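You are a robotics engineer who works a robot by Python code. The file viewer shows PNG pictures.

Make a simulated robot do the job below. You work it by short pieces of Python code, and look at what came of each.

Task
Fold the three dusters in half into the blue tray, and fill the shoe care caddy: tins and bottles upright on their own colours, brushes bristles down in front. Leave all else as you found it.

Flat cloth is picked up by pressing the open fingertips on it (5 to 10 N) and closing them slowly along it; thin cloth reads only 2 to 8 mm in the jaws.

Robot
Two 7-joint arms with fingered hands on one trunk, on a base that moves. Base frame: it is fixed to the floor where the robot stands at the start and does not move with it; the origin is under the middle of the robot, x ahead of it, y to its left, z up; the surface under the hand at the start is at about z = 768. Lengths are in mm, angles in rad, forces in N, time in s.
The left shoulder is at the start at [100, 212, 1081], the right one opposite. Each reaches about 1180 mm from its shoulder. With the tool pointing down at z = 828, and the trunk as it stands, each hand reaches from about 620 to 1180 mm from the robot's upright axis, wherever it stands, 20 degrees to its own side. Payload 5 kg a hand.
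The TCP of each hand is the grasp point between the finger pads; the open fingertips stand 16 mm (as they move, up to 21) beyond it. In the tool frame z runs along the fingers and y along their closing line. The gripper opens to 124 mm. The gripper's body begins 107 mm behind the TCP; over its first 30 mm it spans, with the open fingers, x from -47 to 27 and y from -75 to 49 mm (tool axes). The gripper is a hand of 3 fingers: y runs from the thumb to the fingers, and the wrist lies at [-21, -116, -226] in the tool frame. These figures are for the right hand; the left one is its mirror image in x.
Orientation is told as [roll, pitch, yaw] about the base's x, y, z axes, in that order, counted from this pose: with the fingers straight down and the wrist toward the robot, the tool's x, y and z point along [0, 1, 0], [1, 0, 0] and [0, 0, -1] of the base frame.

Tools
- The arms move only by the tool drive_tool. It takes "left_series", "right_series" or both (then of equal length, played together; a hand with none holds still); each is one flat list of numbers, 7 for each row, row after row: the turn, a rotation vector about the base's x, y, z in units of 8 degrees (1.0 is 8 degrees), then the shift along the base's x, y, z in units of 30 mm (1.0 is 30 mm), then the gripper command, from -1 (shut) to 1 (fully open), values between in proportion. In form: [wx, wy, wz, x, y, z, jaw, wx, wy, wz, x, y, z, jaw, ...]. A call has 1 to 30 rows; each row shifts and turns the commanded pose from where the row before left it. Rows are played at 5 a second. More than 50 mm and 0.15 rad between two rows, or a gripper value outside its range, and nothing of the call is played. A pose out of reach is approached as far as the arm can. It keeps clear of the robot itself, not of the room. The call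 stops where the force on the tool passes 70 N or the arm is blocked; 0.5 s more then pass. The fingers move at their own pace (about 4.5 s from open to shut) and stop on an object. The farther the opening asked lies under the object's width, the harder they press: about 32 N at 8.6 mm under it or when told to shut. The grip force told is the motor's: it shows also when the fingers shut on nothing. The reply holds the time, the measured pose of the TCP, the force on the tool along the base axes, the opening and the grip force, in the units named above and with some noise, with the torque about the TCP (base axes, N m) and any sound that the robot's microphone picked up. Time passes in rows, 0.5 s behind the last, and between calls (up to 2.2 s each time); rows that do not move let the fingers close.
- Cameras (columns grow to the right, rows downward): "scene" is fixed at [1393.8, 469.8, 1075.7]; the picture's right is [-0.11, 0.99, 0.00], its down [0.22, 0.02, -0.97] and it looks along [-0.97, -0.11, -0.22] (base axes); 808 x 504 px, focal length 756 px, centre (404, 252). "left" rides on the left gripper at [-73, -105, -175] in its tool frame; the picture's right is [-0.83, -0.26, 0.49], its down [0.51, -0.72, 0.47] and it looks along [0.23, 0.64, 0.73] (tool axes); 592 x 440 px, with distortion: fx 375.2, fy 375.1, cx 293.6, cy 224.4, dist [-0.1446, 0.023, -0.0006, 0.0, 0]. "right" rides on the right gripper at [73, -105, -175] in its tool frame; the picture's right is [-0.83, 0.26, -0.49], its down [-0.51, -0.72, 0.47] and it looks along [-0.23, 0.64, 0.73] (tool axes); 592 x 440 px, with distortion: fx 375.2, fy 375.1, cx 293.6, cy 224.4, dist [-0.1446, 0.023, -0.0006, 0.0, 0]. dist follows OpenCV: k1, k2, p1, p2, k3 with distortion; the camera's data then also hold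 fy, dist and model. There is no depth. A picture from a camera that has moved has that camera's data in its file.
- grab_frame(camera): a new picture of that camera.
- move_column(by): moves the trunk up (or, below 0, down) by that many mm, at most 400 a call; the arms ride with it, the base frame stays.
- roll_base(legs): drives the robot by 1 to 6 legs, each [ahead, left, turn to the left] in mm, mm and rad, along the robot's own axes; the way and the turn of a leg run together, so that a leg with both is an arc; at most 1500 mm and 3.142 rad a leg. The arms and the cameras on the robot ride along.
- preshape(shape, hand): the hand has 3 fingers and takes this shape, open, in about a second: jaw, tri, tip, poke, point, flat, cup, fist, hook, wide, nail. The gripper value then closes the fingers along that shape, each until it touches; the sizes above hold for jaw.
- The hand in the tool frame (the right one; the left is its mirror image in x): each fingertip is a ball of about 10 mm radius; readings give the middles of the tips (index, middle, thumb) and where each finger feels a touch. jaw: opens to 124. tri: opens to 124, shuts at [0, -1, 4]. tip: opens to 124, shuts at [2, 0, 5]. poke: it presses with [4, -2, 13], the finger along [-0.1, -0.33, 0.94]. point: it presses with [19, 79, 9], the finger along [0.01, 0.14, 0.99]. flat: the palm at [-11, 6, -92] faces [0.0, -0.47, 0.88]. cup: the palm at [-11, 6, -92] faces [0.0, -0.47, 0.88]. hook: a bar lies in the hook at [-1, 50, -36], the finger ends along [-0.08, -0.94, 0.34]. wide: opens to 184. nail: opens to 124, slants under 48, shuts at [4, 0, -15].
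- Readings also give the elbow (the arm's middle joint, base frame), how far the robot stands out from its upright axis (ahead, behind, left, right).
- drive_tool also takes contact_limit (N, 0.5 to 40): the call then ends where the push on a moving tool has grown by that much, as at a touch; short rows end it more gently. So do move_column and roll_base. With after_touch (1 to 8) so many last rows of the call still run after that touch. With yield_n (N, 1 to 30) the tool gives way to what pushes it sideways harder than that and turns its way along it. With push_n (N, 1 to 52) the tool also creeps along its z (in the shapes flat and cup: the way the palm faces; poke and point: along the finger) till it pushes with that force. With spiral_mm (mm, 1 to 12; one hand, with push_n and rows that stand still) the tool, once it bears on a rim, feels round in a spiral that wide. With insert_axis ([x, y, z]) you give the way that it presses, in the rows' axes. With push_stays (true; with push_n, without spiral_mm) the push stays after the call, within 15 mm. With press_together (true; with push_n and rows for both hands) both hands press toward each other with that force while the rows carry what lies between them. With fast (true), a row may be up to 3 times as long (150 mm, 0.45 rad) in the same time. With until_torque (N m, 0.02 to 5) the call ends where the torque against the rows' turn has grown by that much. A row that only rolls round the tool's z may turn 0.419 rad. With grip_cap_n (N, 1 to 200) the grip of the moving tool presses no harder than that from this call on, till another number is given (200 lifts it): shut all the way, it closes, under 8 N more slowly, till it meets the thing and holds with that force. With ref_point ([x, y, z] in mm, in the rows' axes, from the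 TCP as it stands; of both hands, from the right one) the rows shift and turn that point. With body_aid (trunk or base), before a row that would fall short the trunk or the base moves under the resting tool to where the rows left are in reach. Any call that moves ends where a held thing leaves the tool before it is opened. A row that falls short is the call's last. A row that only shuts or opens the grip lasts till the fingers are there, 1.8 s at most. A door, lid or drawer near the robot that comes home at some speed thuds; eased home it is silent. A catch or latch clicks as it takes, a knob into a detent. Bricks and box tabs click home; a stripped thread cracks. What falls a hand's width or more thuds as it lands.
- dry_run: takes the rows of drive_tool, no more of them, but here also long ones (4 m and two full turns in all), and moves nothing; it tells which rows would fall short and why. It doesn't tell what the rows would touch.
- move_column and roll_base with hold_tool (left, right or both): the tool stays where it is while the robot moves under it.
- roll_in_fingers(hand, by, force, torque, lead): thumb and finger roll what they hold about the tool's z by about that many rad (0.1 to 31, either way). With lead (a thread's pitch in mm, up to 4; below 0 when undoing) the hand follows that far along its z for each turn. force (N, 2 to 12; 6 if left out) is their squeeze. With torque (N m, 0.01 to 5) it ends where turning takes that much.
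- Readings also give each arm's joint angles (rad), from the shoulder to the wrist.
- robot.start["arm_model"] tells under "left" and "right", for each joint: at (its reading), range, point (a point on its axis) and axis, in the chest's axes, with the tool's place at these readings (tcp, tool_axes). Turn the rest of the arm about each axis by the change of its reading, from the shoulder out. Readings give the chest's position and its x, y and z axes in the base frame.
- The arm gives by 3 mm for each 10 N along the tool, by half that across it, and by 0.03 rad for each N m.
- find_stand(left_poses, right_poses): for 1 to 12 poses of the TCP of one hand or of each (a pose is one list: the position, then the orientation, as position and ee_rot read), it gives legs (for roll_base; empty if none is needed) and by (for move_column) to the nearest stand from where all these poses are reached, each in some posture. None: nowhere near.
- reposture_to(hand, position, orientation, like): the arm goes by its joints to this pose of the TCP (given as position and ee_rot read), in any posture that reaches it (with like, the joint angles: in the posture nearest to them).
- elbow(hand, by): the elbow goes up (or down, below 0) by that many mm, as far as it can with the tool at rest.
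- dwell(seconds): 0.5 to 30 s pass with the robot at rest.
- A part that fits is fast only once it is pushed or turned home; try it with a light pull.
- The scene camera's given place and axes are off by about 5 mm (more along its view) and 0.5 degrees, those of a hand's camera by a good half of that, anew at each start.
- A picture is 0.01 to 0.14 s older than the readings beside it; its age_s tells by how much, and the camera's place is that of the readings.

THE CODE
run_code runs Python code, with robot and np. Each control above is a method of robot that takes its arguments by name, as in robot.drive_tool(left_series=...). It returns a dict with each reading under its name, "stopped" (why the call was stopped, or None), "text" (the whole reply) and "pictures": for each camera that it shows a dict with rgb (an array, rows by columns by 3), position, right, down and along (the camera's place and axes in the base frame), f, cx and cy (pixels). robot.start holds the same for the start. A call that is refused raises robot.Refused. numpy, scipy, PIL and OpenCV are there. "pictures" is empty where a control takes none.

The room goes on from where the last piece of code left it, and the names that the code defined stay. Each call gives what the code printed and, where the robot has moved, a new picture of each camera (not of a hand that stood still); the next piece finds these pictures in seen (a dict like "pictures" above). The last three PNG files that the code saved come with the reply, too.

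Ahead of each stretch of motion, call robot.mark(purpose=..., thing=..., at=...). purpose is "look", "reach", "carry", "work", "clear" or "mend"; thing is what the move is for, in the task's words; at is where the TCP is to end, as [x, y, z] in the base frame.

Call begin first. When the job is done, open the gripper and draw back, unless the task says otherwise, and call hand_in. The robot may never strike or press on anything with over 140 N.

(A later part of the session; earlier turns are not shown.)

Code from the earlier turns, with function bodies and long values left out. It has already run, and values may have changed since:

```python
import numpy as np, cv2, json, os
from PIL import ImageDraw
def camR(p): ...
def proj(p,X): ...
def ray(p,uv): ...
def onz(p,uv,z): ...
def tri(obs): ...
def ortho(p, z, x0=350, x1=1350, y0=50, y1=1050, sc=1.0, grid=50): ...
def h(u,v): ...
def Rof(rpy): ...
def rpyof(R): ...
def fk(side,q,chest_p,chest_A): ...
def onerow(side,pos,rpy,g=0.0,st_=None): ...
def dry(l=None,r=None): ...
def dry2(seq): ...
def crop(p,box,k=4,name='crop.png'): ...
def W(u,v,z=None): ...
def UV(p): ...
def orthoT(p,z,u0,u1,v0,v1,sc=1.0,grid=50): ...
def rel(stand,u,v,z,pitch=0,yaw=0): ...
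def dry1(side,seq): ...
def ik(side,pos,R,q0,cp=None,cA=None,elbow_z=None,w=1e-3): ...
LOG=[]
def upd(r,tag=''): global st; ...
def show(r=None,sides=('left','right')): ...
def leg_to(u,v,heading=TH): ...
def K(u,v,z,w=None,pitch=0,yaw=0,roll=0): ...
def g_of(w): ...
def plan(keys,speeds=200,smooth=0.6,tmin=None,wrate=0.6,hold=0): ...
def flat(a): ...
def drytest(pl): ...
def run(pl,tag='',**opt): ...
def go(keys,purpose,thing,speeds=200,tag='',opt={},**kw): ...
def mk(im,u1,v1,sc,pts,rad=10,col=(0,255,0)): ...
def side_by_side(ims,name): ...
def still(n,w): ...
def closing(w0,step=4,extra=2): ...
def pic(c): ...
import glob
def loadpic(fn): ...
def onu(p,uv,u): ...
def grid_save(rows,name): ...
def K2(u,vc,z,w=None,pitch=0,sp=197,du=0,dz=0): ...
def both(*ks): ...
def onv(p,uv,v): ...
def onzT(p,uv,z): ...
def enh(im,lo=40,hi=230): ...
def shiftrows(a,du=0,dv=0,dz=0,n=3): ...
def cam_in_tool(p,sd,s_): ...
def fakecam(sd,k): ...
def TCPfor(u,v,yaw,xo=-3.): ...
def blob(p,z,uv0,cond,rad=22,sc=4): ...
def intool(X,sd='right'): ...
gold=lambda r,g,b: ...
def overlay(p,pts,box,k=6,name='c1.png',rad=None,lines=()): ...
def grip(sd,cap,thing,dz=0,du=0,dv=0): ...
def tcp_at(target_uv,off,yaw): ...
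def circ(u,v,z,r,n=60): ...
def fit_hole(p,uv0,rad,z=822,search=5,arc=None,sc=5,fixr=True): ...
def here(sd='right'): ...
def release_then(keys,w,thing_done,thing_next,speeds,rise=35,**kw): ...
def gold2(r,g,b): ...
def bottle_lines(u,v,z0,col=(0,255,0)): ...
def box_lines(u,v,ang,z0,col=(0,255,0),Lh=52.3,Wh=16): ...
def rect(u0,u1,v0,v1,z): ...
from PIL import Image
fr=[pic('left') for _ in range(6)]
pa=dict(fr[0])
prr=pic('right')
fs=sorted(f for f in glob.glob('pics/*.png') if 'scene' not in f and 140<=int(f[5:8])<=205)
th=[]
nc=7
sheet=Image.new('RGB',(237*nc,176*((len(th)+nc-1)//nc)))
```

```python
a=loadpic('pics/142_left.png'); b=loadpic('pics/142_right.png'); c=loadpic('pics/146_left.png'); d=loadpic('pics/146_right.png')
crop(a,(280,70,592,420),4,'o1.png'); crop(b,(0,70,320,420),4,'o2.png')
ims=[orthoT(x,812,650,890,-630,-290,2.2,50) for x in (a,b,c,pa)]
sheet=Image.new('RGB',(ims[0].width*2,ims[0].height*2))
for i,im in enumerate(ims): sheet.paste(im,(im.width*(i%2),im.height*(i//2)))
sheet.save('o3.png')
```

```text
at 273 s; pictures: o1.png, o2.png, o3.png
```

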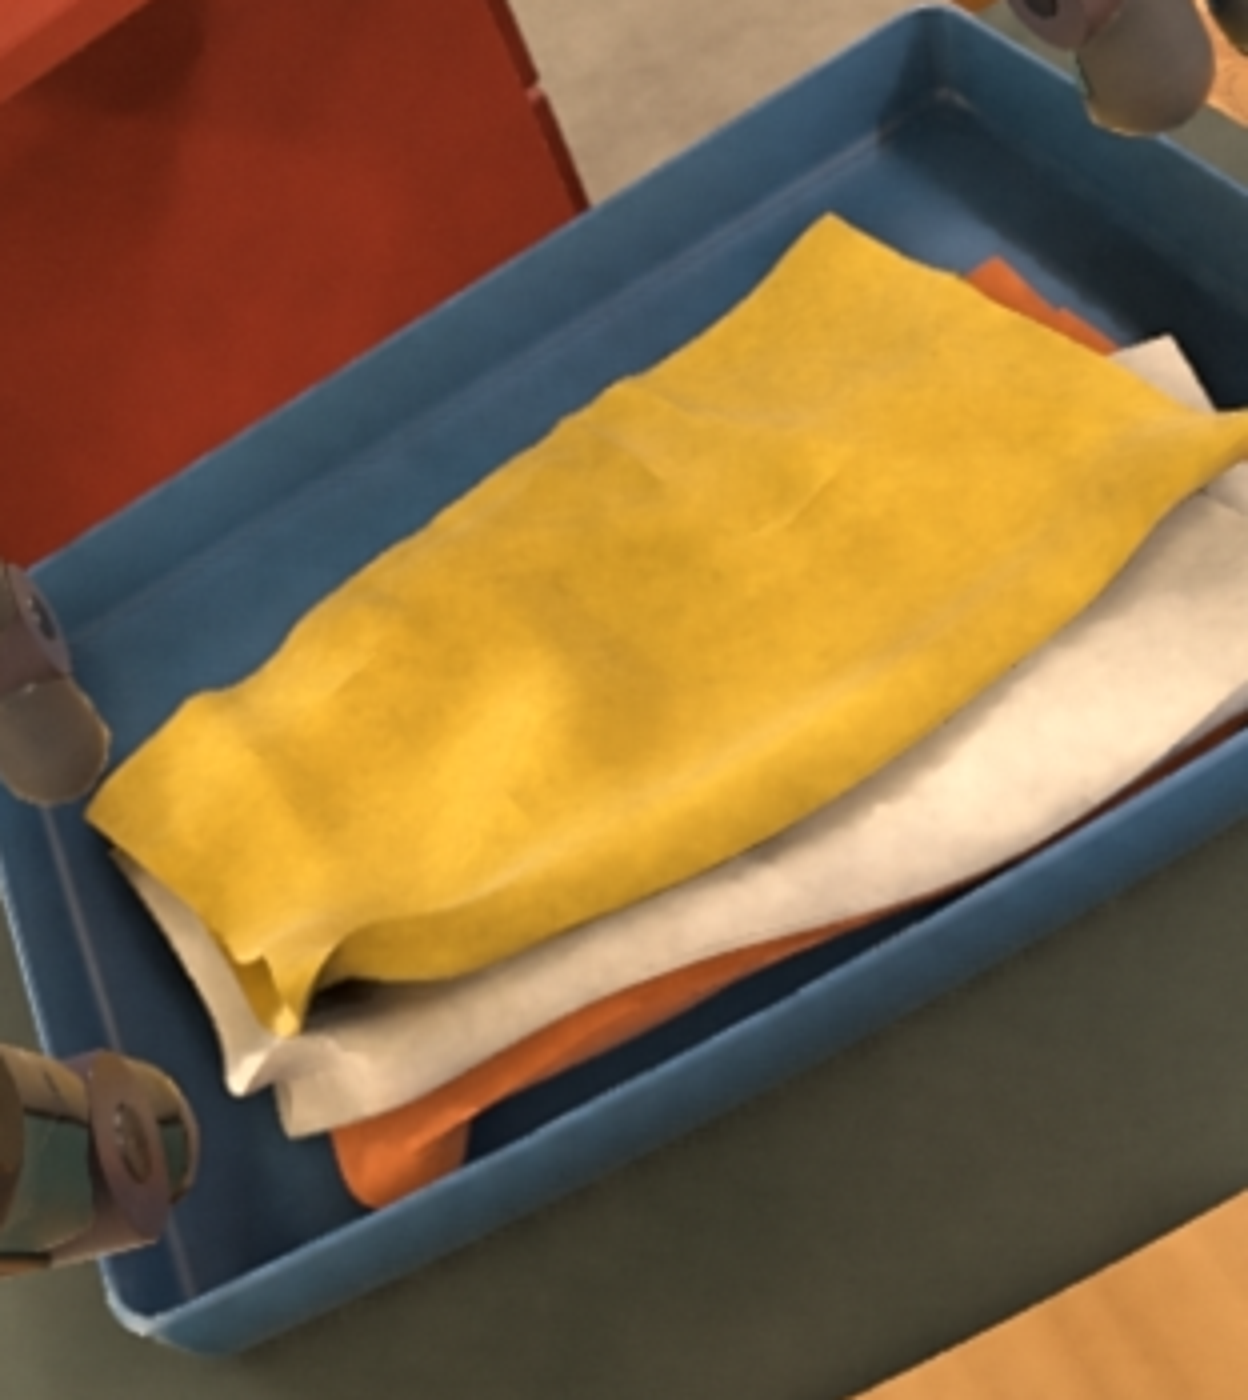

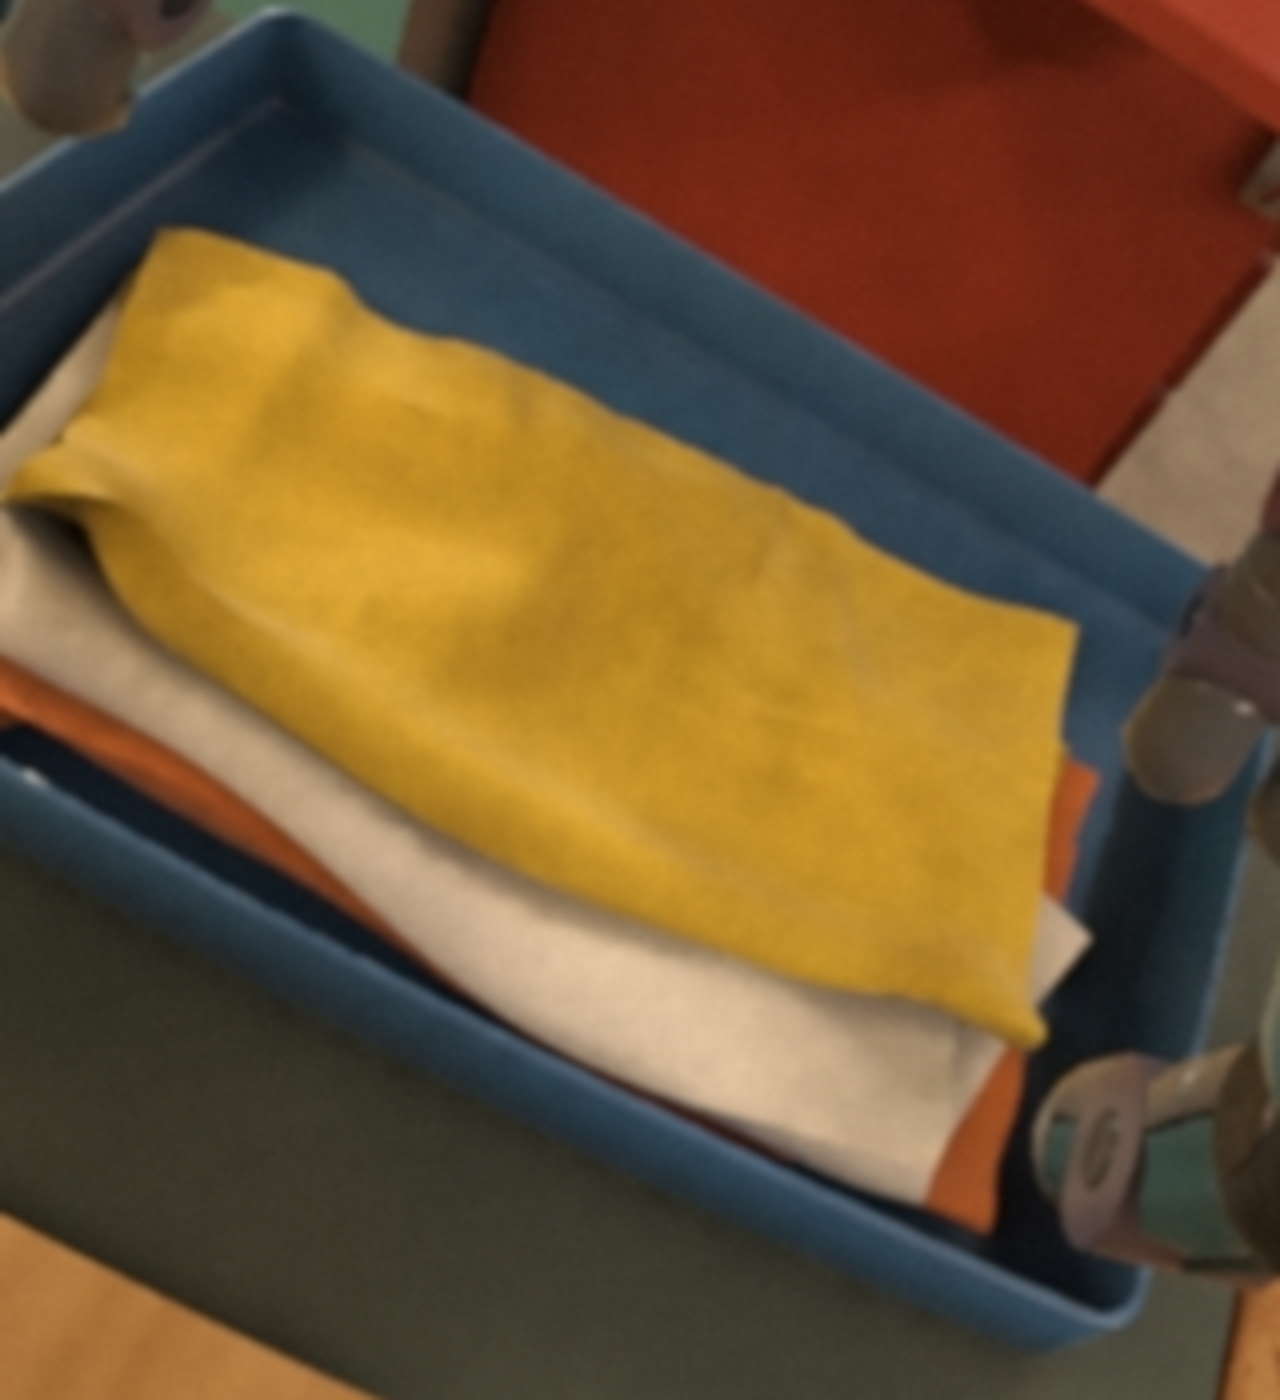

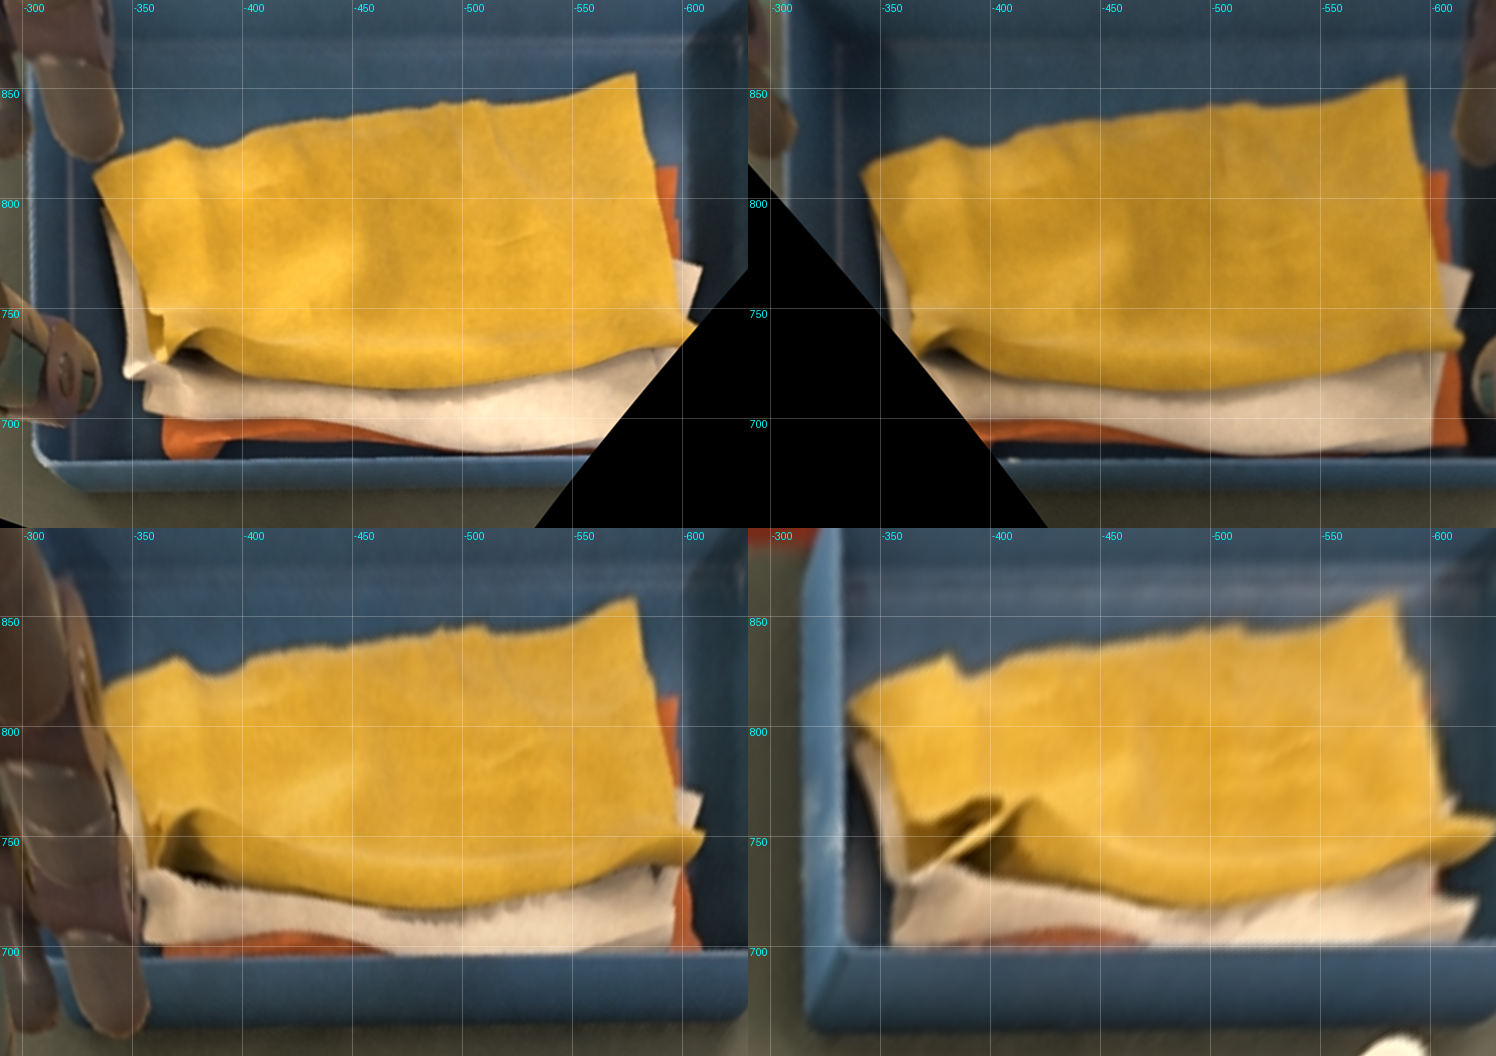

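Request:
hand_in()

```text
Handed in.
```

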